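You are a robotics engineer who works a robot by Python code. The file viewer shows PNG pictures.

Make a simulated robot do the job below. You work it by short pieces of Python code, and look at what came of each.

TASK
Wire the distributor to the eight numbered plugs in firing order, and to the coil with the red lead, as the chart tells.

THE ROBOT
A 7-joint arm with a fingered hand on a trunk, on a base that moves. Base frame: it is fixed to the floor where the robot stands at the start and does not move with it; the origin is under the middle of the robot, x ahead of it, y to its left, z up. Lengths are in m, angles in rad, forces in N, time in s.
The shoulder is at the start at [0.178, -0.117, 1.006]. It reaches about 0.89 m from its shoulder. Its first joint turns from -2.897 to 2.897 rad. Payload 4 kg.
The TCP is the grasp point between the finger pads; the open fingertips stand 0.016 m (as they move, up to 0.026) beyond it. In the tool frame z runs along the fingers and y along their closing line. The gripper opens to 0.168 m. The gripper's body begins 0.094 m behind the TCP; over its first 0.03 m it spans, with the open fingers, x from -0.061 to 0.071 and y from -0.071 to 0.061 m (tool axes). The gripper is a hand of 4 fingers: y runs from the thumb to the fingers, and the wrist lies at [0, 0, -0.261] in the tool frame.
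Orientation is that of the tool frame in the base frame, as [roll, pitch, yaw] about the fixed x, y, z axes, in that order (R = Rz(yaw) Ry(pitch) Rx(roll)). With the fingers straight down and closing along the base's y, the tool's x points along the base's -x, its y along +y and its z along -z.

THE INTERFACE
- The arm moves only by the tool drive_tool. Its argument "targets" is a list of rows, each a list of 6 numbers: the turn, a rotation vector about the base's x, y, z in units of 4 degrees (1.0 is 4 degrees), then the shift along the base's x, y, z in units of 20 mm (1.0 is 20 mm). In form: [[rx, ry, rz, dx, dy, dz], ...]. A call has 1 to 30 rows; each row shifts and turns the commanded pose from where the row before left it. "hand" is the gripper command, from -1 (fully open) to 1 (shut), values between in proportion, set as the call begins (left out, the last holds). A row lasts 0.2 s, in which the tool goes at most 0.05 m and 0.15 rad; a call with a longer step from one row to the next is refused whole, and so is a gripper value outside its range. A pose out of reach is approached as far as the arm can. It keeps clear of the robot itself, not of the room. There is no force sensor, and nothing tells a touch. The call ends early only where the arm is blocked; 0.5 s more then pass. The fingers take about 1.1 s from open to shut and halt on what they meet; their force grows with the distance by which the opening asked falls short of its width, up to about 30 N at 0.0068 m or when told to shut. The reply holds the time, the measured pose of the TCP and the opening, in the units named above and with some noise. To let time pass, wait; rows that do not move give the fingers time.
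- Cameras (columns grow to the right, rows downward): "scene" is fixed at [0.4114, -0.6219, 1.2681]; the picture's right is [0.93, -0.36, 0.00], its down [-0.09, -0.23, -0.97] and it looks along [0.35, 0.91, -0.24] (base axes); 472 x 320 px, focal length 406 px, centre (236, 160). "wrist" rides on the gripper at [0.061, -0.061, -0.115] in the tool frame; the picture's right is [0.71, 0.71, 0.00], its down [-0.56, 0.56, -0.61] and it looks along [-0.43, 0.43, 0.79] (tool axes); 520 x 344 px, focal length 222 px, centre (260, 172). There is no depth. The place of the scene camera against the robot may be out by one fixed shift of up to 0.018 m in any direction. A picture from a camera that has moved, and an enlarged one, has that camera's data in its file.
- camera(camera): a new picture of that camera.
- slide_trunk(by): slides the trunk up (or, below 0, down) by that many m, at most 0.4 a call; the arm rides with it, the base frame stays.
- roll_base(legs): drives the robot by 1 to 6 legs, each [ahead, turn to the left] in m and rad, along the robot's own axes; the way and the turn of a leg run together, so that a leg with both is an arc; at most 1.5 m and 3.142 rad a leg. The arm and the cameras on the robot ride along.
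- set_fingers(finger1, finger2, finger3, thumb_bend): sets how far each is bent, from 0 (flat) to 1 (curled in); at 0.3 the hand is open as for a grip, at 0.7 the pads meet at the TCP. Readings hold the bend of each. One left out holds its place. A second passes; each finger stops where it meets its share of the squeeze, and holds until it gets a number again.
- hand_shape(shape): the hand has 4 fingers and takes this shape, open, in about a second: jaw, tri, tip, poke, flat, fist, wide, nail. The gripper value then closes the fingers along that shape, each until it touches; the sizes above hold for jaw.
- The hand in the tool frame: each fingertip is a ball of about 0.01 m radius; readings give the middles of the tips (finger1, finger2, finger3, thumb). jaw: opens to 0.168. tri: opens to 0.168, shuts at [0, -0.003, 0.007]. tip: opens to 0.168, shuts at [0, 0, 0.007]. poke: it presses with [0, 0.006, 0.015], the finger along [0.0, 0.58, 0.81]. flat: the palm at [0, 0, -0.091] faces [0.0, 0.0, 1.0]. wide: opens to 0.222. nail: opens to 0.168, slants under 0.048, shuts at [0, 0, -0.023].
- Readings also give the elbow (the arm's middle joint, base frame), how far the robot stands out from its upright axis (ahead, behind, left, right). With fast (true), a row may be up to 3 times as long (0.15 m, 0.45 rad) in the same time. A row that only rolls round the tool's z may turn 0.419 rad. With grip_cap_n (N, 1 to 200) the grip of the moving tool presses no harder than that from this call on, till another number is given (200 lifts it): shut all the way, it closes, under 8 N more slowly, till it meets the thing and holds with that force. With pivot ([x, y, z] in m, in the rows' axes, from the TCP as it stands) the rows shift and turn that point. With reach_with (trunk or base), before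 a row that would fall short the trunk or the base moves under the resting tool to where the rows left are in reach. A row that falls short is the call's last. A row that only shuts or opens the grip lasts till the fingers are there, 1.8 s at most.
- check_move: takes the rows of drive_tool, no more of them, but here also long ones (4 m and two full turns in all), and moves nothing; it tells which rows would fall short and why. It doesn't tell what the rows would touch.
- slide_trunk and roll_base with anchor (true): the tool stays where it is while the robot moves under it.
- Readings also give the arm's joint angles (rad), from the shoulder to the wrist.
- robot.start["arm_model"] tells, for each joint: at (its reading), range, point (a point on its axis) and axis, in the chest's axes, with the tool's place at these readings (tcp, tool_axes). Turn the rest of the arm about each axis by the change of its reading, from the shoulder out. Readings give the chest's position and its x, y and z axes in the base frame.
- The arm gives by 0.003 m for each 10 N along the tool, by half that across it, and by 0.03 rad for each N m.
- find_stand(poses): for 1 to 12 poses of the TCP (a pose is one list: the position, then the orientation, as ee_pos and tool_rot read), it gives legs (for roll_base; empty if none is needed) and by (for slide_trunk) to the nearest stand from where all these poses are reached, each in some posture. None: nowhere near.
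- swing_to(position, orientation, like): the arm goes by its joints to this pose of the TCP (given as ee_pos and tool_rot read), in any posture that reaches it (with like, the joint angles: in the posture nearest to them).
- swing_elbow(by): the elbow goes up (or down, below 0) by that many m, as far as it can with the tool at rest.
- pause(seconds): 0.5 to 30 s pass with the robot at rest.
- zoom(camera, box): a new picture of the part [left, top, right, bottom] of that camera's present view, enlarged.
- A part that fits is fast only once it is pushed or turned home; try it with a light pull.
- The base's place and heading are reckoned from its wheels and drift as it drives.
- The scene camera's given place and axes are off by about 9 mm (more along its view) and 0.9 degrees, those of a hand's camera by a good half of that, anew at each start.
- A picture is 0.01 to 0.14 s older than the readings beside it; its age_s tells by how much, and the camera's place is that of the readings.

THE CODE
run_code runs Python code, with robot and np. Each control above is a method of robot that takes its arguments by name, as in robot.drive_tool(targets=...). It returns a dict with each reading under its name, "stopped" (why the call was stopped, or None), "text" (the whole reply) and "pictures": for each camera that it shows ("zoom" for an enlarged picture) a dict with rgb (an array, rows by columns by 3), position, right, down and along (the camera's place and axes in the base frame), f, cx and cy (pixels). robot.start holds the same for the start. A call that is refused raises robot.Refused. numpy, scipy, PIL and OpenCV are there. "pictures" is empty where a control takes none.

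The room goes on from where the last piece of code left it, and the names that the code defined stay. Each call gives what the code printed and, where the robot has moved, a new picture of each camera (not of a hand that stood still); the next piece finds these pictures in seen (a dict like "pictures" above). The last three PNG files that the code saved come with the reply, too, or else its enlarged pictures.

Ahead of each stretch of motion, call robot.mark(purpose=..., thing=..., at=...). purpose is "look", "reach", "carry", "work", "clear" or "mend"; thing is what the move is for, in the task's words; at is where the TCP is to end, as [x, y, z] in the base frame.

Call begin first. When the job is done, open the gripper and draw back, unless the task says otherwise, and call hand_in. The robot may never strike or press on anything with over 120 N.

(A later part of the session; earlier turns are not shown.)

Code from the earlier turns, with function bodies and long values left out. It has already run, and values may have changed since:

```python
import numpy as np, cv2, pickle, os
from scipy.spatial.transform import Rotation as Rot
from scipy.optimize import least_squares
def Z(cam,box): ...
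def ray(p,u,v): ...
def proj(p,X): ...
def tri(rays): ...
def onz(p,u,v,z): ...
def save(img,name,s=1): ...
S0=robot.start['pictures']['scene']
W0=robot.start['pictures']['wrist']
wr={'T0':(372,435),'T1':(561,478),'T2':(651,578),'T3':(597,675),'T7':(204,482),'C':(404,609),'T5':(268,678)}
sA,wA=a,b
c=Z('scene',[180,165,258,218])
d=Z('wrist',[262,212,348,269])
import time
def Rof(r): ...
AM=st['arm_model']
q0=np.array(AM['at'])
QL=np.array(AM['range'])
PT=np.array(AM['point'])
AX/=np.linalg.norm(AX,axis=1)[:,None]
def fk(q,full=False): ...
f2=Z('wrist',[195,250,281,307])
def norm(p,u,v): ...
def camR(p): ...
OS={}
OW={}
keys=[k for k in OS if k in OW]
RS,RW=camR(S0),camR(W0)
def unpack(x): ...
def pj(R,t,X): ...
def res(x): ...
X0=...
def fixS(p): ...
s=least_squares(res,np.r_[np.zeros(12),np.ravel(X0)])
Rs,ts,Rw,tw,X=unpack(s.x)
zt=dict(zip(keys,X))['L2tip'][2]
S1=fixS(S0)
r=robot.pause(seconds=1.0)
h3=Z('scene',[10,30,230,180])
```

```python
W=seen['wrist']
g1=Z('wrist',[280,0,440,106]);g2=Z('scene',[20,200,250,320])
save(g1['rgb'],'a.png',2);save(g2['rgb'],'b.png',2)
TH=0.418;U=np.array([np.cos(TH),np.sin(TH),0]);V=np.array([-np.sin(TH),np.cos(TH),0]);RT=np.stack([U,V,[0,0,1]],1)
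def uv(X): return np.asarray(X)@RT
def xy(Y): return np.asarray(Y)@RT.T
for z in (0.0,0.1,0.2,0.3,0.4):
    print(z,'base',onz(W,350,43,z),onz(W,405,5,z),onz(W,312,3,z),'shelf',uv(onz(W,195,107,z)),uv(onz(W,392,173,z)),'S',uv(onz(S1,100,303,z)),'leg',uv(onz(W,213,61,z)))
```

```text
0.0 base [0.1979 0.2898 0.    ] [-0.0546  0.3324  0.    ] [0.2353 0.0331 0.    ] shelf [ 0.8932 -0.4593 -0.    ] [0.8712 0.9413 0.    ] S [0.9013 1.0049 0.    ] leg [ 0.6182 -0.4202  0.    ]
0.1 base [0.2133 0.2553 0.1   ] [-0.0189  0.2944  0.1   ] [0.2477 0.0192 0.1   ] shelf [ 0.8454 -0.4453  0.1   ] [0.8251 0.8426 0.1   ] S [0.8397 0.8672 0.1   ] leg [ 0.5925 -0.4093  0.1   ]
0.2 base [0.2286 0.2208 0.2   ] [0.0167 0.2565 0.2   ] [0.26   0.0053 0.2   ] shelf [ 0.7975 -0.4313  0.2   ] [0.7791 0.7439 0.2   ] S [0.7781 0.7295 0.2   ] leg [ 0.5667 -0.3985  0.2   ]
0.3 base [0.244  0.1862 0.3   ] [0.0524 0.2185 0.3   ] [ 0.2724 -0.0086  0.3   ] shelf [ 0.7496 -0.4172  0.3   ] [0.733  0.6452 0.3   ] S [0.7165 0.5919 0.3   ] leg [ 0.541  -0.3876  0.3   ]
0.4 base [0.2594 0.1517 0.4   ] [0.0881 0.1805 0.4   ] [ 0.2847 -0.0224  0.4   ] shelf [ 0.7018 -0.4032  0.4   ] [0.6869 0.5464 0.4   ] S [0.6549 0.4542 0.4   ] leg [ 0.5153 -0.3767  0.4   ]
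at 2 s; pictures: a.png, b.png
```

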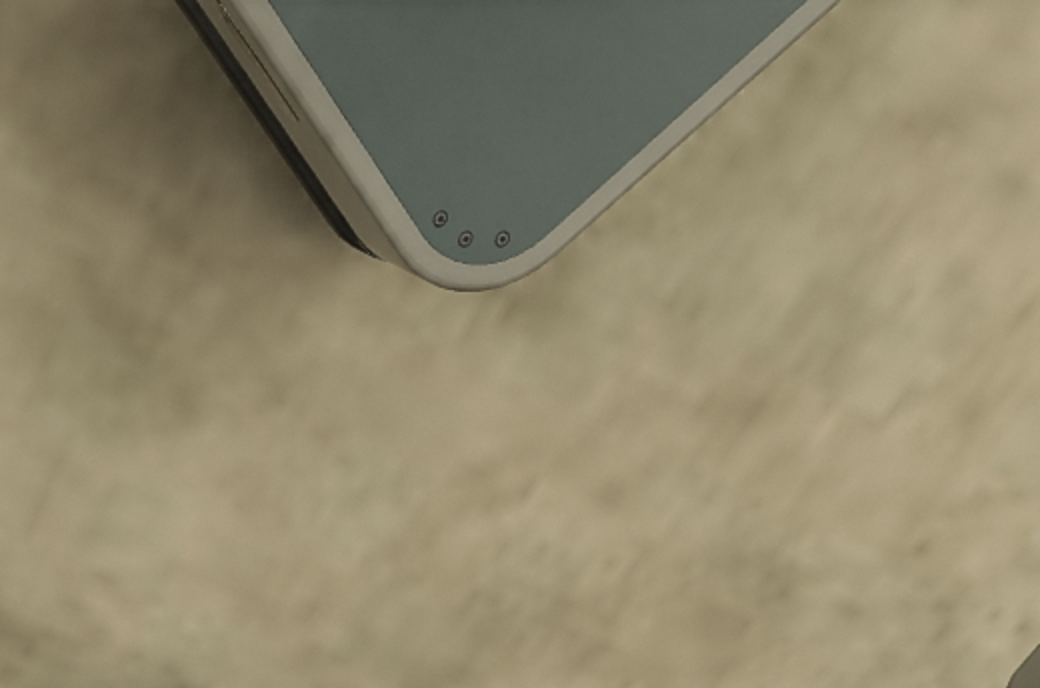

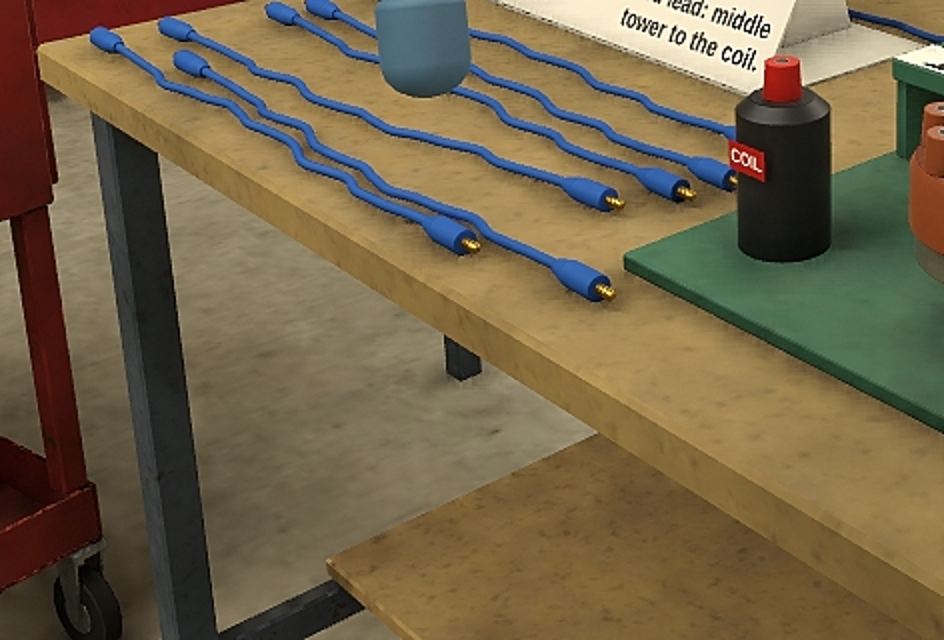

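```python
def _rv(ax,a):
    x,y,z=ax;c_,s_=np.cos(a),np.sin(a);C=1-c_
    return np.array([[c_+x*x*C,x*y*C-z*s_,x*z*C+y*s_],[y*x*C+z*s_,c_+y*y*C,y*z*C-x*s_],[z*x*C-y*s_,z*y*C+x*s_,c_+z*z*C]])
TCP0=np.array(AM['tcp']);TA0=np.array(AM['tool_axes']).T
def fk(q,full=False):
    R=np.eye(3);t=np.zeros(3);pts=np.zeros((7,3));axs=np.zeros((7,3))
    for i in range(7):
        pts[i]=R@PT[i]+t;axs[i]=R@AX[i]
        Ri=_rv(AX[i],q[i]-q0[i]);t=t+R@(PT[i]-Ri@PT[i]);R=R@Ri
    p=R@TCP0+t;Rt=R@TA0
    return (p,Rt,pts,axs) if full else (p,Rt)
def logR(M):
    w=np.array([M[2,1]-M[1,2],M[0,2]-M[2,0],M[1,0]-M[0,1]])/2;s_=np.linalg.norm(w);c_=(np.trace(M)-1)/2
    if s_<1e-6: return w if c_>0 else Rot.from_matrix(M).as_rotvec()
    return w*np.arctan2(s_,c_)/s_
def ik(p,R,q,it=60,marg=0.04,center=0.0):
    q=np.array(q,float);lo,hi=QL[:,0]+marg,QL[:,1]-marg
    for _ in range(it):
        pp,RR,pts,axs=fk(q,True);e=np.r_[p-pp,0.25*logR(R@RR.T)]
        if np.linalg.norm(e)<3e-4: break
        J=np.vstack([np.cross(axs,pp-pts).T,0.25*axs.T]);w=np.ones(7)
        for __ in range(3):
            Jw=J*w;dq=w*(Jw.T@np.linalg.solve(Jw@Jw.T+1e-4*np.eye(6),e))
            bad=((q<=lo+1e-6)&(dq<0))|((q>=hi-1e-6)&(dq>0))
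            if not bad.any(): break
            w[bad]=0
        m=np.abs(dq).max()
        if m>0.4: dq*=0.4/m
        q=np.clip(q+dq,lo,hi)
    return q,np.linalg.norm(e)
def Rz(a): return _rv((0,0,1),a)
def Rpick(az,a=45):
    # az: azimuth of the pin (rad); tool leans by a from vertical
    a=np.radians(a);h=np.array([np.cos(az),np.sin(az),0]);k=np.array([0,0,1.])
    z=np.sin(a)*h-np.cos(a)*k;x=np.cos(a)*h+np.sin(a)*k
    return np.stack([x,np.cross(z,x),z],1)
def Rins(az,a=45):
    a=np.radians(a);h=np.array([np.cos(az),np.sin(az),0]);k=np.array([0,0,1.])
    z=np.cos(a)*h-np.sin(a)*k;x=-np.sin(a)*h-np.cos(a)*k
    return np.stack([x,np.cross(z,x),z],1)
rng=np.random.default_rng(0)
def reach(stand,p,R,zc=1.086,n=8,marg=0.08):
    Rb=Rz(stand[2]);pc=Rb.T@(np.array(p)-np.array([stand[0],stand[1],zc]));Rc=Rb.T@R
    az=-np.arctan2(pc[1],pc[0]);best=None
    for i in range(n):
        s_=rng.uniform(-1.2,1.2) if i else 0.3
        q=np.array([az+s_,-s_*1.3,0.7,1.3,0,0.8,rng.choice([-1.5,1.5])])
        q,e=ik(pc,Rc,q,marg=marg)
        if e<1e-3: return q
    return None
D=np.radians
poses={'L1a':((0.61,0.13,0.83),Rpick(D(-90))),'L2a':((0.63,0.02,0.83),Rpick(D(-90))),'L4a':((0.755,0.10,0.83),Rpick(D(-90))),'L6a':((0.84,0.12,0.83),Rpick(D(-90))),
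'far1':((0.63,0.25,0.83),Rpick(D(95))),'far2':((0.8,0.22,0.83),Rpick(D(90))),'L1b':((0.61,0.67,0.83),Rpick(D(90))),'L6b':((0.84,0.67,0.83),Rpick(D(90))),
'T0':((0.754,-0.21,0.975),Rins(D(0))),'T-45':((0.754,-0.21,0.975),Rins(D(-45))),'T45':((0.754,-0.21,0.975),Rins(D(45))),'P1':((0.944,-0.016,0.95),Rins(D(0))),'P8':((0.944,-0.366,0.95),Rins(D(0))),'P8-30':((0.944,-0.366,0.95),Rins(D(-30))),
'redR':((1.04,-0.35,0.83),Rpick(D(-90))),'redL':((1.04,0.18,0.83),Rpick(D(90))),'B7R':((1.174,-0.35,0.83),Rpick(D(-90))),'B7L':((1.15,0.2,0.83),Rpick(D(90))),'B8R':((1.13,0.02,0.83),Rpick(D(-90)))}
t0=time.time()
for su in (0.3,0.42):
  for sv in (-0.1,0.05,0.2,0.35):
    print(su,sv,[k for k,(p,R) in poses.items() if reach((su,sv,0),p,R,zc=1.1) is not None])
print(time.time()-t0)
```

```text
0.3 -0.1 ['L1a', 'L2a', 'L4a', 'far1', 'far2', 'L1b', 'T0', 'T-45', 'T45', 'P1', 'P8', 'P8-30']
0.3 0.05 ['L1a', 'L2a', 'L4a', 'L6a', 'far1', 'far2', 'L1b', 'L6b', 'T0', 'T-45', 'T45', 'P1', 'P8', 'P8-30']
0.3 0.2 ['L1a', 'L2a', 'L4a', 'L6a', 'far1', 'far2', 'L1b', 'L6b', 'T0', 'T-45', 'T45', 'P1', 'P8-30']
0.3 0.35 ['L1a', 'L2a', 'L4a', 'L6a', 'far1', 'far2', 'L1b', 'L6b', 'T0', 'T-45', 'P1']
0.42 -0.1 ['L1a', 'L2a', 'L4a', 'L6a', 'far1', 'far2', 'L1b', 'L6b', 'T45', 'P1', 'P8', 'P8-30', 'redR', 'redL']
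0.42 0.05 ['L1a', 'L2a', 'L4a', 'L6a', 'far1', 'far2', 'L1b', 'L6b', 'T0', 'T45', 'P1', 'P8', 'P8-30', 'redR', 'redL']
0.42 0.2 ['L2a', 'L4a', 'L6a', 'far1', 'far2', 'L1b', 'L6b', 'T0', 'T-45', 'T45', 'P1', 'P8', 'P8-30', 'redR', 'redL', 'B8R']
0.42 0.35 ['L2a', 'L4a', 'L6a', 'far1', 'far2', 'L1b', 'L6b', 'T0', 'T-45', 'P1', 'P8-30', 'B8R']
18.767133951187134
at 2 s; pictures: none, as the robot has not moved
```

```python
robot.mark(purpose='reach',thing='blue leads on the table',at=[0.744,0.245,1.126])
r=robot.roll_base(legs=[[0,0.418],[0.33,0]])
print(r['text'],r['stopped'])
```

```text
t: 5.8
ee_pos: [0.7465, 0.2513, 1.1263]
tool_rot: [-3.141, -0.001, -2.715]
finger_gap: 0.1418
shape: fingers
bend: [0.04, 0.3, 1.0, 0.3]
fingertips: [[0.1245, -0.0001, -0.0139], [-0.0003, 0.0935, 0.0065], [0.0238, 0.0001, -0.0516], [-0.0002, -0.0923, 0.0067]]
joint angles: [0.784, -0.822, -0.168, 1.738, -0.394, 1.573, -1.138]
elbow: [0.5087, 0.1018, 1.3524]
trunk travel left (down, up): [-0.57, 0.02]
robot x, y, heading: [0.305, 0.1399, 0.425]
stands out: [0.507, 0.258, 0.267, 0.267]
chest position: [0.305, 0.1379, 1.0864]
chest axes: [[0.9106, 0.4134, 0.0004], [-0.4134, 0.9106, 0.0], [-0.0004, -0.0002, 1.0]] None
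at 6 s; pictures: scene, wrist
```

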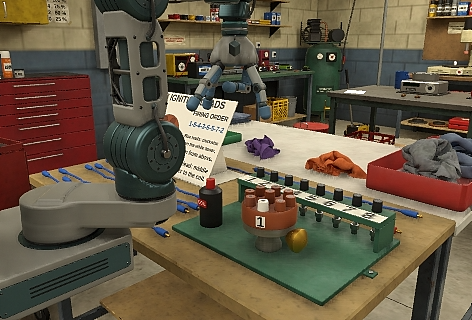

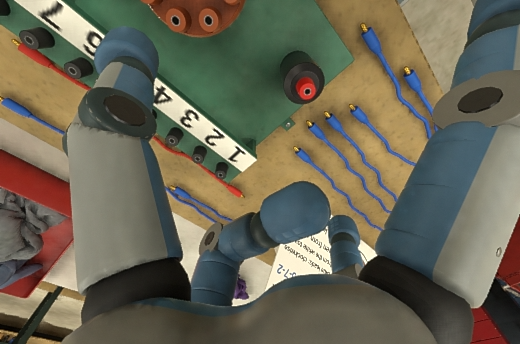

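```python
SZ={'scene':(472,320,405.9,236.,160.),'wrist':(520,344,222.,260.,172.)}
def hires(cam,box,s=4):
    Wd,Ht,f,cx,cy=SZ[cam];l,t,r_,b_=[int(round(v)) for v in box];l=max(l,0);t=max(t,0);r_=min(r_,Wd);b_=min(b_,Ht)
    bw,bh=Wd/s,Ht/s;out=np.zeros(((b_-t)*s,(r_-l)*s,3),np.uint8);F=f*s;CX=(cx-l)*s;CY=(cy-t)*s
    nx=max(1,int(np.ceil((r_-l)/(bw-3))));ny=max(1,int(np.ceil((b_-t)/(bh-3))))
    for i in range(nx):
        for j in range(ny):
            x0=min(max(l+i*(bw-3)-1,0),Wd-bw);y0=min(max(t+j*(bh-3)-1,0),Ht-bh)
            p=Z(cam,[x0,y0,x0+bw,y0+bh]);k=F/p['f']
            M=np.array([[k,0,CX-k*p['cx']+0.5*k-0.5],[0,k,CY-k*p['cy']+0.5*k-0.5]])
            w=cv2.warpAffine(p['rgb'],M,(out.shape[1],out.shape[0]),flags=cv2.INTER_LINEAR)
            m=cv2.warpAffine(np.full(p['rgb'].shape[:2],255,np.uint8),M,(out.shape[1],out.shape[0]),flags=cv2.INTER_LINEAR)>254
            out[m]=w[m]
    q=dict(p);q.update(rgb=out,f=F,cx=CX,cy=CY);return q
t0=time.time();V1=hires('wrist',[0,0,520,344],3);print(time.time()-t0)
V1r=r
save(V1['rgb'],'a.png')
s2=hires('scene',[0,100,240,320],3);save(s2['rgb'],'b.png')
print({k:v for k,v in V1.items() if k!='rgb'})
```

```text
11.840614795684814
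{'position': array([0.7162, 0.1722, 1.2429]), 'right': array([-0.9361,  0.3518, -0.0001]), 'down': array([0.2777, 0.7388, 0.6141]), 'along': array([ 0.2161,  0.5749, -0.7891]), 'f': 666.0, 'cx': 780.0, 'cy': 516.0, 'age_s': 0.044}
at 6 s; pictures: a.png, b.png
```

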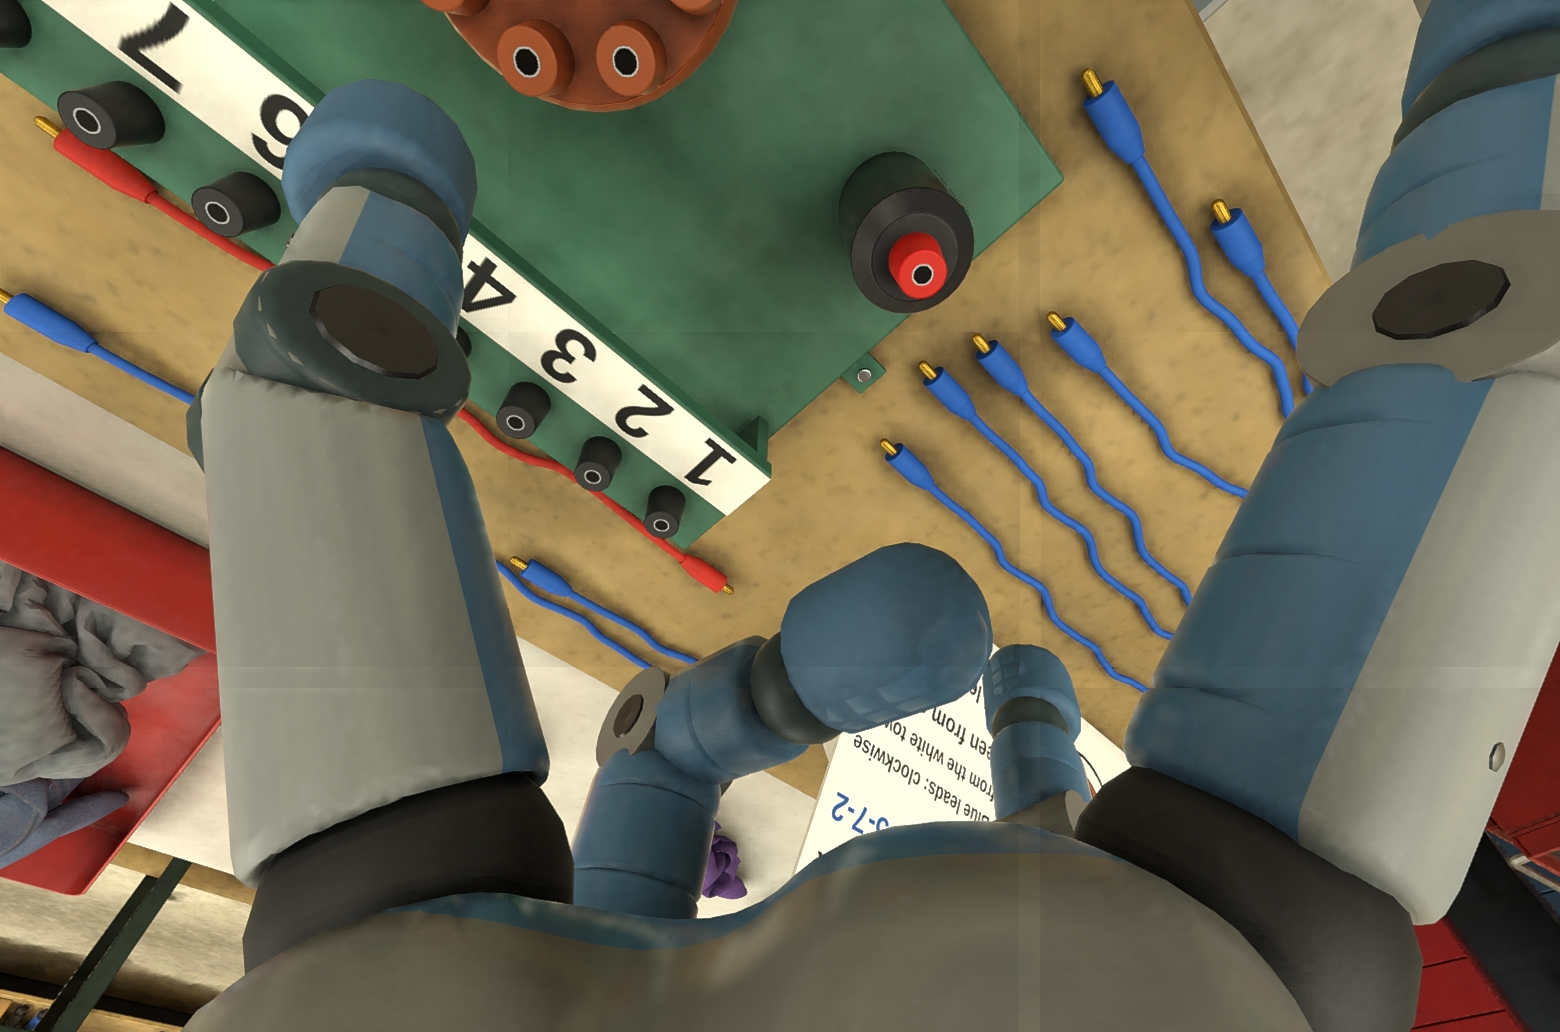

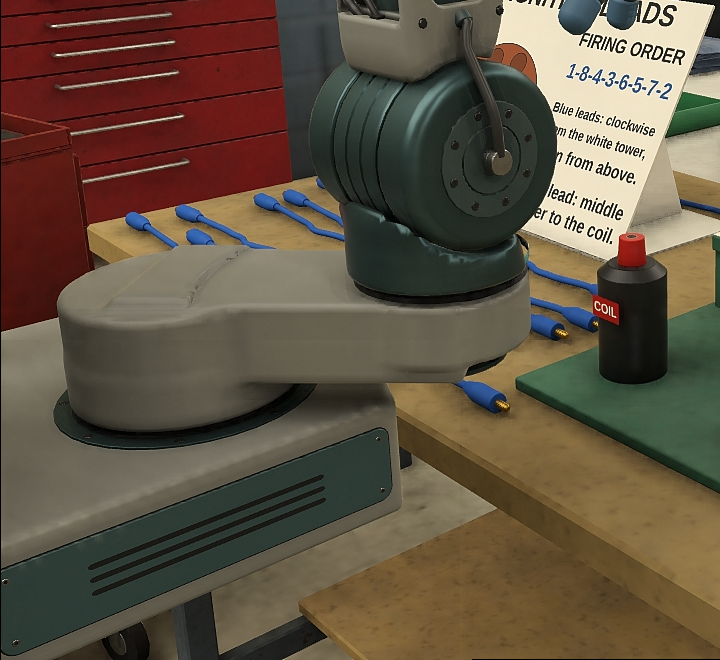

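```python
from scipy.ndimage import map_coordinates, gaussian_filter
from scipy.optimize import minimize
def fixW(p):
    # apply the hand-camera mount correction (in camera axes)
    R=camR(p);q=dict(p);q['position']=p['position']+R@CW[3:];q['right'],q['down'],q['along']=(R@Rot.from_rotvec(CW[:3]).as_matrix()).T;return q
CW=np.r_[RW.T@s.x[6:9],RW.T@s.x[9:12]]
LM=dict(zip(keys,X))
ang=np.linspace(0,2*np.pi,48,endpoint=False);CIRC=np.stack([np.cos(ang),np.sin(ang),0*ang],1)
def ringfit(p,Xc,uv0=None,rad=0.0042,search=12,white=False):
    g=p['rgb'].astype(float);g=0.5*g[...,2]+0.5*g[...,1]
    c0=proj(p,Xc);E=proj(p,Xc+CIRC*rad)-c0
    if uv0 is None: uv0=c0
    g=gaussian_filter(g,0.6)
    def I(c,k):
        P=c[...,None,:]+E*k;return map_coordinates(g,[P[...,1]-0.5,P[...,0]-0.5],order=1,mode='nearest')
    def score(c,k=1.0):
        a_=I(c,k);i_=I(c,0.72*k)
        d_=(a_-i_) if white else (a_-0.5*i_-0.5*I(c,1.3*k))
        return np.tanh(d_/50).mean(-1)
    gx=np.arange(-search,search+.1,1.0);G=np.stack(np.meshgrid(gx,gx),-1).reshape(-1,2)+uv0
    sc_=score(G);c1=G[sc_.argmax()]
    o=minimize(lambda x:-score(x[:2],1+x[2]*0.05),np.r_[c1,0],method='Nelder-Mead',options=dict(initial_simplex=np.r_[c1,0]+np.vstack([np.zeros(3),np.eye(3)*0.6]),xatol=0.02,fatol=1e-4))
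    return o.x[:2],-o.fun,1+o.x[2]*0.05
V1f=fixW(V1)
for k,u in dict(T3=(526,62),T2=(625,62),coil=(922,274),P2=(593,476),P3=(515,421)).items():
    print(k,proj(V1f,LM[k]),ringfit(V1f,LM[k],np.array(u,float),search=4))
zz=0.827
A=lambda u,v:onz(V1f,u,v,zz)
print('pin tip',A(1087,69),'boot front',A(1100,97),'cyl end',A(1123,135),'rear',A(1136,160))
print('lens',np.linalg.norm(A(1087,69)-A(1100,97)),np.linalg.norm(A(1100,97)-A(1123,135)),np.linalg.norm(A(1123,135)-A(1136,160)))
pl=Z('wrist',[335,10,421,67]);save(pl['rgb'],'a.png',2)
```

```text
T3 [615.3456  26.0228] (array([526.8276,  62.1882]), np.float64(0.9677066460468601), np.float64(0.9783480778453459))
T2 [681.4691 -71.5087] (array([625.6128,  61.7938]), np.float64(0.9593707498765394), np.float64(0.8828142690923626))
coil [919.9314 251.9463] (array([922.6349, 274.9977]), np.float64(0.9796392341056587), np.float64(0.9933740554713179))
P2 [583.6691 461.4141] (array([592.7098, 477.0141]), np.float64(0.9174152938007573), np.float64(0.9976178514220312))
P3 [504.5665 404.5762] (array([515.5791, 422.8323]), np.float64(0.9337186118676204), np.float64(0.9754561907623933))
pin tip [0.5798 0.2543 0.827 ] boot front [0.5745 0.2694 0.827 ] cyl end [0.5641 0.292  0.827 ] rear [0.5581 0.3072 0.827 ]
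lens 0.015982928708162678 0.02480849597544869 0.016354394090776523
at 6 s; pictures: a.png
```

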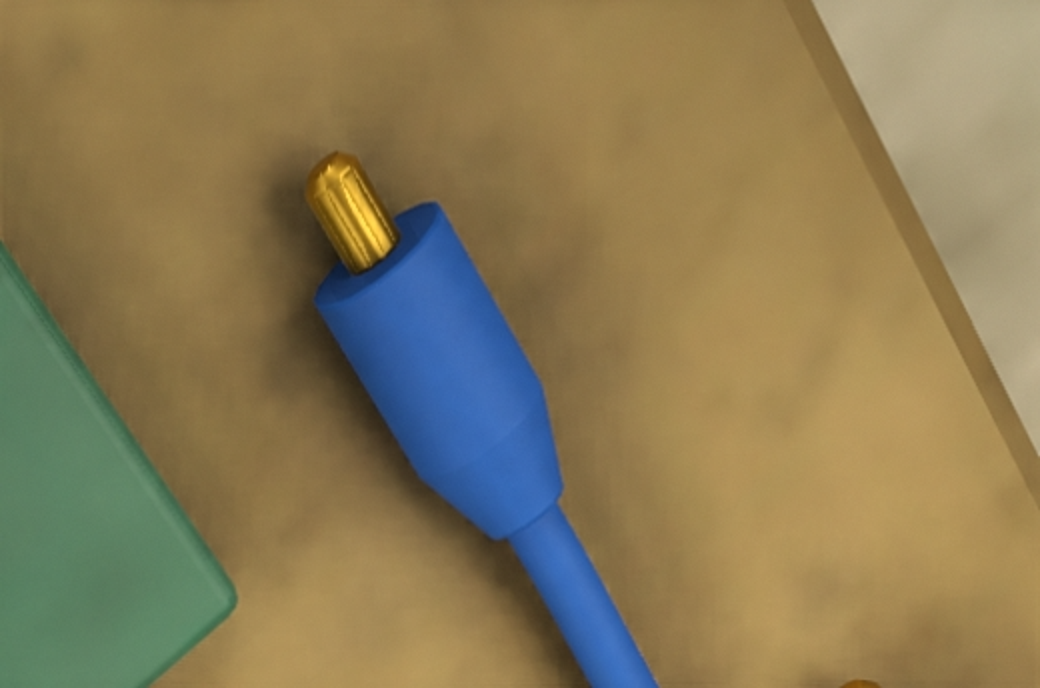

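```python
SH=hires('scene',[190,165,400,225],6)
save(SH['rgb'],'a.png')
s3=hires('scene',[120,80,260,200],4);save(s3['rgb'],'b.png')
```

```text
at 6 s; pictures: a.png, b.png
```

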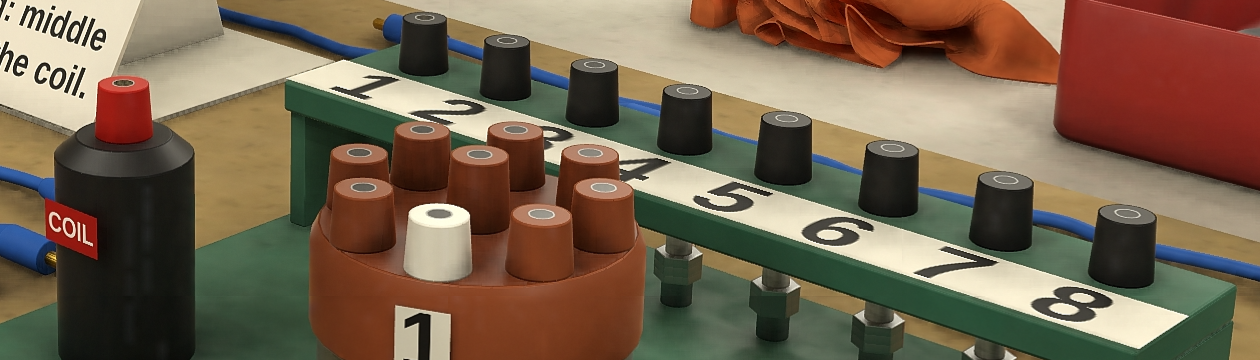

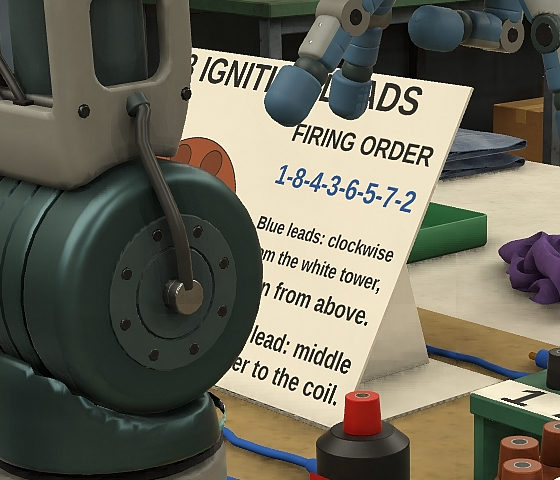

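```python
for i in range(1,9): LM['P%d'%i]=LM['P2']+(LM['P4']-LM['P2'])*(i-2)/2
LM['T6']=2*LM['C']-LM['T2'];LM['T6'][2]=LM['T2'][2]
SOCK=['T%d'%i for i in range(8)]+['C','coil']+['P%d'%i for i in range(1,9)]
VIEWS={};OBS=[]
def addview(name,p,stand): VIEWS[name]=dict(R=camR(p),t=np.array(p['position']),stand=stand)
def addobs(name,p,k,u,v,sig=0.0005): OBS.append((name,k,norm(p,u,v),sig))
addview('S',S0,None);addview('V0',W0,0);addview('V1',V1,1)
g=dict(T0=(437,213),T1=(363,187),T2=(358,152),T3=(422,129),T4=(516,129),T5=(590,152),T6=(603,187),T7=(541,213),C=(479,154),coil=(124,82),P1=(424,17),P2=(506,40),P3=(594,64),P4=(687,90),P5=(786,118),P6=(892,148),P7=(1006,180),P8=(1127,213))
SHf=fixS(SH)
for k,u in g.items():
    c_,sc_,kk=ringfit(SHf,LM[k],np.array(u,float),search=2,white=(k=='T0'));print(k,c_,round(sc_,2),round(kk,2));addobs('S',SH,k,*c_,0.0002)
for p,dd in ((wA,{k:(u/2,v/2) for k,(u,v) in wr.items()}),(d,{'coil':(180,308.5)}),(f2,{k:(u/2,(v-688)/2) for k,(u,v) in dict(T4=(321,857),P4=(286,1085),P3=(484,1121),P2=(676,1156)).items()})):
    for k,u in dd.items():
        c_,sc_,kk=ringfit(fixW(p),LM[k],np.array(u,float),search=1,white=(k=='T0'));addobs('V0',p,k,*c_,0.0004)
for k,u in dict(T4=(526,62),T3=(625,62),coil=(922,274),P1=(661,524),P2=(593,476),P3=(515,421),P6=(217,212),P7=(86,121)).items():
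    c_,sc_,kk=ringfit(V1f,LM[k],np.array(u,float),search=2);print(k,c_,round(sc_,2),round(kk,2));addobs('V1',V1,k,*c_,0.0005)
for k in ['bc','L2tip','L1tip','L3tip','L1b','L3b']:
    OBS.append(('S',k,OS[k],0.0006));OBS.append(('V0',k,OW[k],0.001))
addobs('V1',V1,'bc',1061,180,0.002);addobs('V1',V1,'L2tip',1089,76,0.0015);addobs('V1',V1,'L1tip',1219,206,0.0015);addobs('V1',V1,'L3tip',980,340,0.0015)
STAND={0:np.zeros(3),1:np.zeros(3)};STC={0:np.zeros(3),1:np.array([0.305,0.139,0])}
CS=np.r_[s.x[:6]]
VC={}
def viewpose(name,cs,cw,stv,vc):
    v=VIEWS[name]
    if name=='S': return _rvv(cs[:3])@v['R'],v['t']+cs[3:]
    R=v['R']@_rvv(cw[:3]);t=v['t']+v['R']@cw[3:]
    R=_rvv(vc[:3])@R;t=t+vc[3:]
    o=stv[v['stand']];Q=Rz(o[2]);c_=STC[v['stand']]
    return Q@R,Q@(t-c_)+c_+np.array([o[0],o[1],0])
def _rvv(w):
    a_=np.linalg.norm(w);return np.eye(3) if a_<1e-12 else _rv(w/a_,a_)
def BA(verbose=True,sr=0.0012,st_=0.0004):
    global CS,CW
    ks=sorted({o[1] for o in OBS});vs=[v for v in VIEWS if v!='S'];ss=[k for k in STAND if k!=1]
    x0=np.r_[CS,CW,np.ravel([STAND[k] for k in ss]),np.ravel([VC.get(v,np.zeros(6)) for v in vs]),np.ravel([LM[k] for k in ks])]
    n1=12+3*len(ss);n2=n1+6*len(vs);ki={k:i for i,k in enumerate(ks)}
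    grp={v:([ki[o[1]] for o in OBS if o[0]==v],np.array([o[2] for o in OBS if o[0]==v]).reshape(-1,2),np.array([o[3] for o in OBS if o[0]==v])) for v in VIEWS}
    def f(x,det=False):
        cs,cw=x[:6],x[6:12];stv={1:np.zeros(3)};stv.update(zip(ss,x[12:n1].reshape(-1,3)));vc=dict(zip(vs,x[n1:n2].reshape(-1,6)));X=x[n2:].reshape(-1,3)
        r=[cs[:3]/0.02,cs[3:]/0.015,cw[:3]/0.006,cw[3:]/0.004,x[12:n1]/0.02,(x[n1:n2].reshape(-1,6)/np.r_[[sr]*3,[st_]*3]).ravel()];out={}
        for v,(ii,ob,sg) in grp.items():
            if not ii: continue
            R,t=viewpose(v,cs,cw,stv,vc.get(v));e=(pj(R,t,X[ii])-ob)/sg[:,None];r.append(e.ravel());out[v]=e
        for grp_,sg in ((['T%d'%i for i in range(8)],0.0001),(['P%d'%i for i in range(1,9)],0.0001),(['L1tip','L2tip','L3tip','L1b','L3b'],0.0005)):
            zs=X[[ki[k] for k in grp_],2];r.append((zs-zs.mean())/sg)
        P=X[[ki['P%d'%i] for i in range(1,9)]];r.append(np.diff(P,2,axis=0).ravel()/0.0001)
        T=X[[ki['T%d'%i] for i in range(8)],:2]-X[ki['C'],:2];Q=Rz(-np.pi/4)[:2,:2];r.append((np.roll(T,-1,0)-T@Q.T).ravel()/0.0001)
        return out if det else np.concatenate(r)
    o=least_squares(f,x0,loss='soft_l1',f_scale=2.5,x_scale=0.001);x=o.x
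    CS,CW=x[:6].copy(),x[6:12].copy();STAND.update(zip(ss,x[12:n1].reshape(-1,3)));VC.update(zip(vs,x[n1:n2].reshape(-1,6)));LM.update(zip(ks,x[n2:].reshape(-1,3)))
    if verbose:
        cov=np.linalg.pinv(o.jac.T@o.jac);sd=np.sqrt(np.diag(cov))
        print('cost',o.cost,'CS',CS,'\nCW',CW,'sd',sd[6:12],STAND)
        for v,e in f(x,True).items(): print(v,len(e),np.sqrt((e**2).mean()).round(2),np.abs(e).max().round(1),VC.get(v))
        for k in ['C','T4','coil','P1','P8','bc','L2tip']: print(k,LM[k],uv(LM[k]),sd[n2+3*ki[k]:n2+3*ki[k]+3])
def fixS(p):
    q=dict(p);R,t=viewpose('S',CS,CW,None,None);q['position']=t;q['right'],q['down'],q['along']=R.T;return q
BA()
```

```text
T0 [439.2124 213.7798] 0.96 1.2
T1 [363.63   187.3918] 0.66 1.02
T2 [359.3463 152.5332] 0.66 1.04
T3 [422.3709 129.571 ] 0.59 1.05
T4 [515.7011 129.6387] 0.56 1.04
T5 [590.338 152.726] 0.56 1.02
T6 [603.662  187.5581] 0.62 1.01
T7 [541.4776 214.0064] 0.67 1.0
C [479.5978 154.3926] 0.65 1.03
coil [123.454   83.0093] 0.67 1.06
P1 [424.7877  17.6437] 0.53 1.05
P2 [507.1086  40.5432] 0.62 1.05
P3 [594.4908  64.6652] 0.59 1.04
P4 [687.5285  90.6975] 0.59 1.02
P5 [786.7196 118.3734] 0.57 1.01
P6 [892.5157 147.9547] 0.64 1.01
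P7 [1005.8523  179.792 ] 0.63 1.01
P8 [1127.495   213.5164] 0.71 1.01
T4 [526.8343  62.1558] 0.98 0.98
T3 [625.6627  61.8076] 0.98 0.98
coil [922.6349 274.9977] 0.98 0.99
P1 [661.444  525.4347] 0.91 0.98
P2 [592.7098 477.0141] 0.92 1.0
P3 [515.5861 422.8322] 0.93 0.98
P6 [217.4055 213.0061] 0.97 0.97
P7 [ 87.0112 121.0184] 0.98 0.97
cost 7.991230417855857 CS [-0.0341  0.0077  0.0011 -0.0002 -0.      0.0019] 
CW [ 0.0024 -0.0042 -0.0033 -0.     -0.0001  0.0001] sd [0.0016 0.0037 0.0046 0.0039 0.0039 0.0039] {0: array([-0.001 ,  0.002 ,  0.0052]), 1: array([0., 0., 0.])}
S 24 0.29 0.9 None
V0 18 0.22 0.6 [ 0.0005  0.0003  0.     -0.      0.      0.0001]
V1 12 0.48 1.6 [-0.0005 -0.0007 -0.      0.     -0.     -0.0001]
C [0.7771 0.1223 0.9624] [ 0.7598 -0.2036  0.9624] [0.0042 0.0039 0.0061]
T4 [0.8084 0.1561 0.9565] [ 0.8022 -0.1855  0.9565] [0.0044 0.004  0.0062]
coil [0.6929 0.282  0.9484] [ 0.7478 -0.0236  0.9484] [0.004  0.0047 0.0063]
P1 [0.8733 0.381  0.9284] [ 0.9528 -0.0063  0.9284] [0.0052 0.006  0.0066]
P8 [1.0194 0.0624 0.9284] [ 0.957  -0.3568  0.9284] [0.0068 0.0045 0.0066]
bc [0.5974 0.3029 0.8276] [0.669  0.0343 0.8276] [0.0044 0.0051 0.0081]
L2tip [0.579  0.2569 0.8263] [ 0.6334 -0.0002  0.8263] [0.0044 0.0046 0.0081]
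at 6 s; pictures: none, as the robot has not moved
```

```python
ZT=0.8175 # table top (to be refined)
PG=dict(rb=0.009,lb=0.026,lc=0.014,rc=0.005,rp=0.0034,lp=0.015)
def basis(d):
    a_=np.cross(d,[0.3,0.2,0.93]);a_/=np.linalg.norm(a_);return a_,np.cross(d,a_)
a24=np.linspace(0,2*np.pi,36,endpoint=False)
def circ(Xc,d,r):
    a_,b_=basis(d);return Xc+r*(np.outer(np.cos(a24),a_)+np.outer(np.sin(a24),b_))
def plugpts(F,d,G=None):
    G=G or PG
    boot=np.vstack([circ(F,d,G['rb']),circ(F-d*G['lb'],d,G['rb']),circ(F-d*(G['lb']+G['lc']),d,G['rc'])])
    pin=np.vstack([circ(F,d,G['rp'])]+[circ(F+d*(G['lp']-G['rp']+G['rp']*np.sin(t)),d,G['rp']*np.cos(t)+1e-6) for t in np.linspace(0,np.pi/2,6)])
    return boot,pin
from scipy.spatial import ConvexHull
def outline(p,pts,n=80):
    P=proj(p,pts);H=P[ConvexHull(P).vertices];H=np.vstack([H,H[:1]]);L=np.r_[0,np.cumsum(np.linalg.norm(np.diff(H,axis=0),axis=1))]
    t=np.linspace(0,L[-1],n,endpoint=False);Q=np.stack([np.interp(t,L,H[:,0]),np.interp(t,L,H[:,1])],1)
    T=np.roll(Q,-1,0)-np.roll(Q,1,0);T/=np.linalg.norm(T,axis=1)[:,None];N=np.stack([T[:,1],-T[:,0]],1)
    if ((Q-Q.mean(0))*N).sum()<0:N=-N
    return Q,N,H
def masks(rgb,red=False):
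    f=rgb.astype(float)+4;R_,G_,B_=f[...,0],f[...,1],f[...,2];S_=R_+G_+B_
    if red: b=np.clip(((R_-G_)/S_-0.38)/0.14,0,1)
    else: b=np.clip(((B_-G_)/S_-0.11)/0.09,0,1)*np.clip(((B_-R_)/S_-0.1)/0.1,0,1)
    g=np.clip((0.15-B_/S_)/0.07,0,1)*np.clip((G_/R_-0.4)/0.12,0,1)*np.clip((R_/G_-0.95)/0.1,0,1)
    return b,g
def samp(m,P): return map_coordinates(m,[P[...,1]-0.5,P[...,0]-0.5],order=1,mode='nearest')
def plugscore(p,mb,mg,F,d,G=None,w=1.5):
    bo,pi=plugpts(F,d,G);Q,N,_=outline(p,bo,90);Q2,N2,_=outline(p,pi,40)
    return ((samp(mb,Q-w*N)-samp(mb,Q+w*N)).sum()+0.8*(samp(mg,Q2-w*N2)-samp(mg,Q2+w*N2)).sum())/122
def fitplug(ps,fun,x0,steps,red=False,levels=(6,2.5,1.0),G=None):
    ms=[masks(p['rgb'],red) for p in ps];x=np.array(x0,float);steps=np.array(steps,float)
    for li,sg in enumerate(levels):
        mm=[(gaussian_filter(b,sg),gaussian_filter(g,sg)) for b,g in ms]
        def cost(y):
            o=fun(y*steps);pen=o[3] if len(o)>3 else 0
            return pen-sum(plugscore(p,b,g,o[0],o[1],o[2] if len(o)>2 and o[2] else G,w=sg*1.2) for p,(b,g) in zip(ps,mm))/len(ps)
        y=x/steps;o=minimize(cost,y,method='Nelder-Mead',options=dict(initial_simplex=y+np.vstack([np.zeros(len(y)),np.eye(len(y))*sg/levels[0]]),xatol=0.005,fatol=1e-4,maxfev=900));x=o.x*steps
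    return x,-o.fun
def drawplug(p,F,d,s_=1,G=None,im=None,col=(255,255,0)):
    if im is None: im=cv2.resize(p['rgb'],None,fx=s_,fy=s_,interpolation=cv2.INTER_CUBIC)
    for pts in plugpts(F,d,G):
        H=outline(p,pts)[2];cv2.polylines(im,[((H*s_-0.5)*16).astype(np.int32)],True,col,1,cv2.LINE_AA,4)
    return im
plf=fixW(pl)
def fun(x):
    d_=np.array([np.cos(x[2]),np.sin(x[2]),0]);return np.array([x[0],x[1],0.8263]),d_,dict(rb=x[3],lb=x[4],lc=x[5],rc=x[6],rp=x[7],lp=x[8])
F0=onz(plf,378/2,252/2,0.8263)
x,sc_=fitplug([plf],fun,[F0[0],F0[1],-1.17,0.009,0.026,0.014,0.005,0.0034,0.015],[.002,.002,.05,.0005,.002,.002,.0005,.0003,.001],levels=(3,1.5,0.8))
print(x,sc_);o=fun(x)
mb,mg=masks(pl['rgb'])
save(np.hstack([drawplug(plf,o[0],o[1],2,o[2])[100:600,250:700],cv2.resize(np.dstack([mg,mg*0,mb])*255,None,fx=2,fy=2)[100:600,250:700]]),'a.png')
```

```text
[ 0.5743  0.2672 -1.1543  0.0082  0.028   0.0137  0.0048  0.0031  0.0143] 0.5255049988448031
at 6 s; pictures: a.png
```

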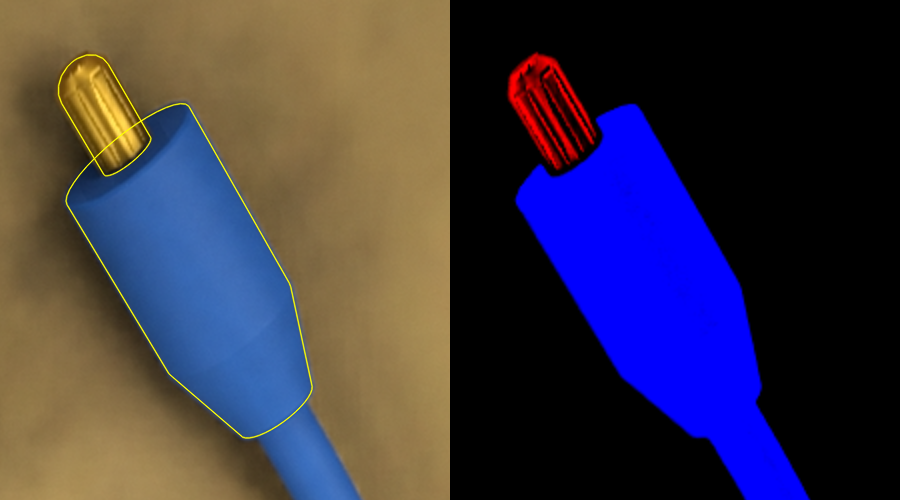

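```python
PG=dict(rb=0.008,lb=0.028,lc=0.014,rc=0.0048,rp=0.003,lp=0.014)
V1f=fixW(V1);SHf=fixS(SH);s3f=fixS(s3)
print('rail FL',uv(tri([ray(V1f,770,478),ray(SHf,286,80)])[0]),'BL',uv(onz(V1f,683,548,0.904)),'BR',uv(onz(SHf,1237,283,0.904)))
print('chart base F',uv(onz(SHf,82,133,0.819)),'back',uv(onz(SHf,335,60,0.819)),'strut',uv(onz(SHf,224,35,0.819)))
cb=uv(onz(SHf,82,133,0.819));o,dd=ray(s3f,474,86);o,dd=uv(o),uv(dd);print('top',o+dd*(cb[1]-o[1])/dd[1])
for n,u in dict(redR=(40,122),redRr=(152,197),redL=(730,591),redLr=(684,559),B7Rf=(12,302),B7Rr=(95,347),B8R=(515,563),B8Rr=(570,587),L1=(1219,206),L1r=(1252,273),L3=(1053,317),L3r=(1100,365),L4=(980,340),L4r=(1024,391),L5=(925,367),L5r=(971,415),L6=(886,445),L6r=(928,486)).items(): print(n,uv(onz(V1f,*u,0.826)))
print('B7L',uv(onz(SHf,378,22,0.826)))
print('board',uv(onz(V1f,1061,180,0.828)),uv(onz(fixS(S0),323,299,0.828)),uv(onz(fixS(S0),400,240,0.828)))
print('vac',uv(onz(fixS(S0),298,240,0.865)))
for k in SOCK: print(k,uv(LM[k]))
```

```text
rail FL [0.8939 0.0275 0.9029] BL [0.9752 0.0263 0.904 ] BR [ 0.9799 -0.3918  0.904 ]
chart base F [0.9272 0.2157 0.819 ] back [1.1167 0.2077 0.819 ] strut [1.1032 0.2885 0.819 ]
top [1.0853 0.2157 1.0818]
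redR [ 1.0506 -0.3808  0.826 ]
redRr [ 1.0489 -0.3262  0.826 ]
redL [1.0412 0.1234 0.826 ]
redLr [1.0416 0.0714 0.826 ]
B7Rf [ 1.1819 -0.3702  0.826 ]
B7Rr [ 1.1788 -0.3247  0.826 ]
B8R [ 1.1467 -0.0248  0.826 ]
B8Rr [1.1369 0.0235 0.826 ]
L1 [0.6108 0.1108 0.826 ]
L1r [0.6122 0.1631 0.826 ]
L3 [0.7139 0.1023 0.826 ]
L3r [0.7088 0.1538 0.826 ]
L4 [0.7562 0.0826 0.826 ]
L4r [0.7556 0.1349 0.826 ]
L5 [0.7935 0.0728 0.826 ]
L5r [0.7925 0.125  0.826 ]
L6 [0.851  0.1024 0.826 ]
L6r [0.8512 0.1534 0.826 ]
B7L [1.1739 0.2261 0.826 ]
board [0.6692 0.0337 0.828 ] [ 0.6819 -0.4001  0.828 ] [ 1.0051 -0.3985  0.828 ]
vac [ 0.7745 -0.2734  0.865 ]
T0 [ 0.7174 -0.2218  0.9565]
T1 [ 0.717  -0.1865  0.9565]
T2 [ 0.7417 -0.1613  0.9565]
T3 [ 0.777  -0.1609  0.9565]
T4 [ 0.8022 -0.1855  0.9565]
T5 [ 0.8026 -0.2208  0.9565]
T6 [ 0.7779 -0.246   0.9565]
T7 [ 0.7426 -0.2464  0.9564]
C [ 0.7598 -0.2036  0.9624]
coil [ 0.7478 -0.0236  0.9484]
P1 [ 0.9528 -0.0063  0.9284]
P2 [ 0.9534 -0.0563  0.9284]
P3 [ 0.954  -0.1064  0.9284]
P4 [ 0.9546 -0.1565  0.9284]
P5 [ 0.9552 -0.2066  0.9284]
P6 [ 0.9558 -0.2566  0.9284]
P7 [ 0.9564 -0.3067  0.9284]
P8 [ 0.957  -0.3568  0.9284]
at 6 s; pictures: none, as the robot has not moved
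```

```python
ZT=0.818
def finger_pts(tip):
    B=np.array([0.044,-0.103]);T=np.array(tip);d_=T-B;L=np.linalg.norm(d_);h=np.sqrt(max(0.0612**2-(L/2)**2,0));n=np.array([d_[1],-d_[0]])/L
    K=(B+T)/2+n*h
    P=np.vstack([np.linspace(B,K,7),np.linspace(K,T,8)[1:]]);r_=np.full(len(P),0.011);r_[6]=0.0125;r_[-1]=0.0105;return P,r_
def hand_spheres(open_=0.021,f1=(0.1245,-0.014)):
    C_=[];Rr=[];tag=[]
    for nm,e,tip in (('f1',(1,0),f1),('f2',(0,1),(open_,0.009)),('f3',(-1,0),(-0.0238,-0.0516)),('th',(0,-1),(open_,0.009))):
        P,r_=finger_pts(tip);c_=np.c_[P[:,0]*e[0],P[:,0]*e[1],P[:,1]];C_.append(c_);Rr.append(r_);tag+=[nm]*len(P)
        if nm in('f2','th'):
            for sx in (-0.0025,0.0025): C_.append(c_[-3:]+[sx,0,0]);Rr.append(np.full(3,0.01));tag+=[nm]*3
        C_.append([[0.035*e[0],0.035*e[1],-0.113]]);Rr.append([0.022]);tag+=['palm']
    for z,r_ in ((-0.125,0.036),(-0.15,0.036),(-0.18,0.036),(-0.21,0.04),(-0.24,0.045),(-0.261,0.05)): C_.append([[0,0,z]]);Rr.append([r_]);tag+=['wrist']
    C_.append([[0.067,-0.067,-0.127]]);Rr.append([0.024]);tag+=['cam']
    return np.vstack(C_),np.concatenate(Rr),np.array(tag)
def sd_cyl(P,c_,r_,z0,z1):
    a_=np.hypot(P[:,0]-c_[0],P[:,1]-c_[1])-r_;b_=np.maximum(z0-P[:,2],P[:,2]-z1)
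    return np.hypot(np.maximum(a_,0),np.maximum(b_,0))+np.minimum(np.maximum(a_,b_),0)
def sd_box(P,lo,hi):
    q=np.maximum(np.array(lo)-P,P-np.array(hi));return np.linalg.norm(np.maximum(q,0),axis=1)+np.minimum(q.max(1),0)
FILLED=[]
def obst(P,filled,skip=None,cable=0.02):
    o={};L={k:uv(LM[k]) for k in SOCK};dz=L['C'][2]-0.9624
    o['table']=sd_box(P,[0.57,-0.46,0.78],[1.24,0.74,ZT]);o['board']=sd_box(P,[0.669,-0.40,0.8],[1.005,0.034,ZT+0.01])
    o['cap']=sd_cyl(P,L['C'],0.061,0.86,0.935+dz);o['vac']=np.linalg.norm(P-[0.775,-0.275,0.865],axis=1)-0.03
    o['coilb']=sd_cyl(P,L['coil'],0.026,0.82,0.925+dz);o['rail']=sd_box(P,[0.894,-0.392,0.82],[0.98,0.028,0.904+dz])
    for k in SOCK:
        o[k]=sd_cyl(P,L[k],0.0105,0.9,L[k][2])
        if k in filled and k!=skip:
            z=L[k][2];o['plug'+k]=np.minimum.reduce([sd_cyl(P,L[k],0.008,z,z+0.03),sd_cyl(P,L[k],0.0055,z,z+0.042),sd_cyl(P,L[k],0.003,z,z+0.042+cable)])
    n=np.array([-0.263,0,0.158]);n/=np.linalg.norm(n)
    o['chart']=np.maximum((P-[0.927,0,0.819])@n,sd_box(P,[0.927,0.21,0.8],[1.12,0.64,1.082]))
    return o
def clear(p,R,filled=None,skip=None,HS=None,ignore=(),extra=None):
    # p,R in table frame
    C_,r_,tag=HS or HS0;P=C_@R.T+p
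    if extra is not None: P=np.vstack([P,extra[0]]);r_=np.r_[r_,extra[1]];tag=np.r_[tag,['arm']*len(extra[1])]
    best=(9,None,None)
    for k,sd in obst(P,FILLED if filled is None else filled,skip).items():
        if k in ignore: continue
        e=sd-r_;i=e.argmin()
        if e[i]<best[0]: best=(round(float(e[i]),4),k,str(tag[i]))
    return best
HS0=hand_spheres()
AA=44;GS=0.019 # lean, and the pinch's distance behind the barrel's face
def ins_pose(k,az,h=0.0):
    R=Rins(D(az),AA);g_=uv(LM[k])+[0,0,GS+h];return g_-R@np.array([0,0,0.009]),R
def scan(k,filled):
    out=[]
    for az in range(-90,91,10):
        c_=min([clear(*ins_pose(k,az,h),filled=filled,skip=k,ignore=(k,)) for h in (0,0.02)],key=lambda t:t[0]);out.append('%d:%.0f%s'%(az,c_[0]*1000,'' if c_[0]>0.002 else '('+c_[1]+'/'+c_[2]+')'))
    print(k,' '.join(out))
order=['T4','P6','T5','P5','C','coil','T3','P3','T6','P7','T2','P4','T7','P2','T1','P8','T0','P1']
for i,k in enumerate(order): scan(k,order[:i])
```

```text
T4 -90:11 -80:10 -70:9 -60:8 -50:9 -40:9 -30:11 -20:5 -10:-2(cap/f1) 0:-8(cap/f1) 10:-12(cap/f1) 20:-14(cap/f1) 30:-14(cap/f1) 40:-11(cap/f1) 50:-6(cap/f1) 60:0(cap/f1) 70:-2(vac/f1) 80:-1(vac/f1) 90:7
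P6 -90:-35(rail/f1) -80:-41(rail/f1) -70:-37(rail/f1) -60:-21(rail/f1) -50:-19(plugT4/cam) -40:-1(plugT4/cam) -30:14 -20:12 -10:12 0:15 10:15 20:16 30:17 40:7 50:-6(rail/f1) 60:-21(rail/f1) 70:-37(rail/f1) 80:-41(rail/f1) 90:-35(rail/f1)
T5 -90:-10(plugT4/f3) -80:-7(plugT4/f3) -70:-2(plugT4/f3) -60:1(cap/f1) -50:-5(cap/f1) -40:-11(cap/f1) -30:-14(cap/f1) -20:-14(cap/f1) -10:-13(cap/f1) 0:-9(cap/f1) 10:-5(plugT4/f2) 20:-2(plugT4/f2) 30:0(plugT4/f2) 40:4 50:7 60:8 70:9 80:10 90:11
P5 -90:-35(rail/f1) -80:-41(rail/f1) -70:-36(rail/f1) -60:-20(rail/f1) -50:-6(rail/f1) -40:-10(plugT4/cam) -30:-21(plugT4/cam) -20:-24(plugT5/cam) -10:-4(plugT5/cam) 0:3 10:-2(plugP6/th) 20:-8(plugP6/th) 30:-12(plugP6/th) 40:-8(plugP6/th) 50:-6(rail/f1) 60:-20(rail/f1) 70:-36(rail/f1) 80:-41(rail/f1) 90:-35(rail/f1)
C -90:-10(plugT4/f2) -80:-5(plugT4/f2) -70:-0(plugT4/f2) -60:4 -50:7 -40:10 -30:12 -20:16 -10:18 0:18 10:18 20:16 30:13 40:10 50:8 60:4 70:0(plugT5/th) 80:-5(plugT5/th) 90:-9(plugT5/th)
coil -90:31 -80:31 -70:31 -60:31 -50:31 -40:31 -30:31 -20:31 -10:31 0:31 10:31 20:31 30:31 40:31 50:31 60:6 70:-6(plugC/cam) 80:-11(plugT4/cam) 90:-5(plugT4/cam)
T3 -90:3 -80:-6(coilb/f1) -70:-2(coilb/f1) -60:9 -50:10 -40:8 -30:4 -20:-1(plugC/th) -10:-7(plugC/th) 0:-12(plugC/th) 10:-13(plugC/th) 20:-6(plugC/th) 30:-3(plugT4/th) 40:-6(plugT4/th) 50:-11(cap/f1) 60:-14(cap/f1) 70:-14(cap/f1) 80:-13(cap/f1) 90:-9(cap/f1)
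P3 -90:-36(rail/f1) -80:-41(rail/f1) -70:-35(rail/f1) -60:-19(rail/f1) -50:-4(rail/f1) -40:8 -30:17 -20:14 -10:-4(plugT3/cam) 0:-15(plugT4/cam) 10:-6(plugT4/cam) 20:8 30:17 40:8 50:-4(rail/f1) 60:-19(rail/f1) 70:-35(rail/f1) 80:-41(rail/f1) 90:-36(rail/f1)
T6 -90:-8(cap/f1) -80:-12(cap/f1) -70:-14(cap/f1) -60:-14(cap/f1) -50:-11(cap/f1) -40:-7(plugT5/f2) -30:-3(plugT5/f2) -20:-6(plugC/f2) -10:-12(plugC/f2) 0:-12(plugC/f2) 10:-8(plugC/f2) 20:-2(plugC/f2) 30:3 40:7 50:10 60:9 70:8 80:8 90:6
P7 -90:-34(rail/f1) -80:-41(rail/f1) -70:-38(rail/f1) -60:-21(rail/f1) -50:-9(plugT5/cam) -40:-7(plugP6/f2) -30:-12(plugP6/f2) -20:-9(plugP6/f2) -10:-2(plugP6/f2) 0:3 10:8 20:12 30:14 40:6 50:-7(rail/f1) 60:-6(rail/f1) 70:1(rail/f1) 80:6 90:7
T2 -90:-8(plugT3/f2) -80:-5(plugT3/f2) -70:-2(plugT3/f2) -60:0(plugT3/f2) -50:4 -40:7 -30:8 -20:8 -10:10 0:9 10:6 20:1(plugC/th) 30:-4(plugC/th) 40:-10(plugC/th) 50:-15(plugC/th) 60:-9(plugC/th) 70:-3(plugC/th) 80:-4(plugT3/th) 90:-8(cap/f1)
P4 -90:-36(rail/f1) -80:-41(rail/f1) -70:-36(rail/f1) -60:-20(rail/f1) -50:-5(rail/f1) -40:-7(plugP3/f2) -30:-12(plugP3/f2) -20:-13(plugT4/cam) -10:-18(plugT4/cam) 0:-21(plugT5/cam) 10:-2(plugP5/th) 20:-8(plugP5/th) 30:-12(plugP5/th) 40:-8(plugP5/th) 50:-5(rail/f1) 60:-20(rail/f1) 70:-36(rail/f1) 80:-41(rail/f1) 90:-36(rail/f1)
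T7 -90:-9(cap/f1) -80:-5(plugT6/f2) -70:-2(plugC/f2) -60:-8(plugC/f2) -50:-16(plugC/f2) -40:-10(plugC/f2) -30:-5(plugC/f2) -20:1(plugC/f2) -10:5 0:9 10:10 20:8 30:8 40:8 50:4 60:1(plugT6/th) 70:-2(plugT6/th) 80:-4(plugT6/th) 90:-8(plugT6/th)
P2 -90:8 -80:7 -70:2(rail/f1) -60:-6(rail/f1) -50:-4(rail/f1) -40:9 -30:14 -20:12 -10:8 0:4 10:-2(plugP3/th) 20:-8(plugP3/th) 30:-12(plugP3/th) 40:-8(plugP3/th) 50:-4(rail/f1) 60:-18(rail/f1) 70:-35(rail/f1) 80:-41(rail/f1) 90:-37(rail/f1)
T1 -90:-4(plugT2/f2) -80:-10(plugT2/f2) -70:-13(plugT2/f2) -60:-13(plugT2/f2) -50:-10(plugT2/f2) -40:-7(plugT2/f2) -30:-3(plugT2/f2) -20:-1(plugT2/f2) -10:2(plugT2/f2) 0:5 10:8 20:8 30:9 40:3 50:-7(plugT7/th) 60:-13(plugT7/th) 70:-6(plugT7/th) 80:-7(plugC/th) 90:-12(plugC/th)
P8 -90:-34(rail/f1) -80:-41(rail/f1) -70:-38(rail/f1) -60:-22(rail/f1) -50:-7(rail/f1) -40:-7(plugP7/f2) -30:-12(plugP7/f2) -20:-9(plugP7/f2) -10:-2(plugP7/f2) 0:3 10:8 20:12 30:14 40:17 50:20 60:24 70:27 80:31 90:32
T0 -90:-12(plugC/f2) -80:-8(plugC/f2) -70:-4(plugT2/f2) -60:-11(plugT2/f2) -50:-8(plugT2/f2) -40:-7(plugT1/f2) -30:-12(plugT1/f2) -20:-13(plugT1/f2) -10:-12(plugT1/f2) 0:-8(plugT1/f2) 10:-5(plugT1/f2) 20:-2(plugT1/f2) 30:-3(plugT7/th) 40:-6(plugT7/th) 50:-10(plugT7/th) 60:-12(plugT7/th) 70:-13(plugT7/th) 80:-10(plugT7/th) 90:-5(plugT7/th)
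P1 -90:32 -80:31 -70:28 -60:24 -50:20 -40:17 -30:14 -20:12 -10:8 0:4 10:-2(plugP2/th) 20:-8(plugP2/th) 30:-12(plugP2/th) 40:-8(plugP2/th) 50:-3(rail/f1) 60:-18(rail/f1) 70:-34(rail/f1) 80:-41(rail/f1) 90:-38(rail/f1)
at 6 s; pictures: none, as the robot has not moved
```

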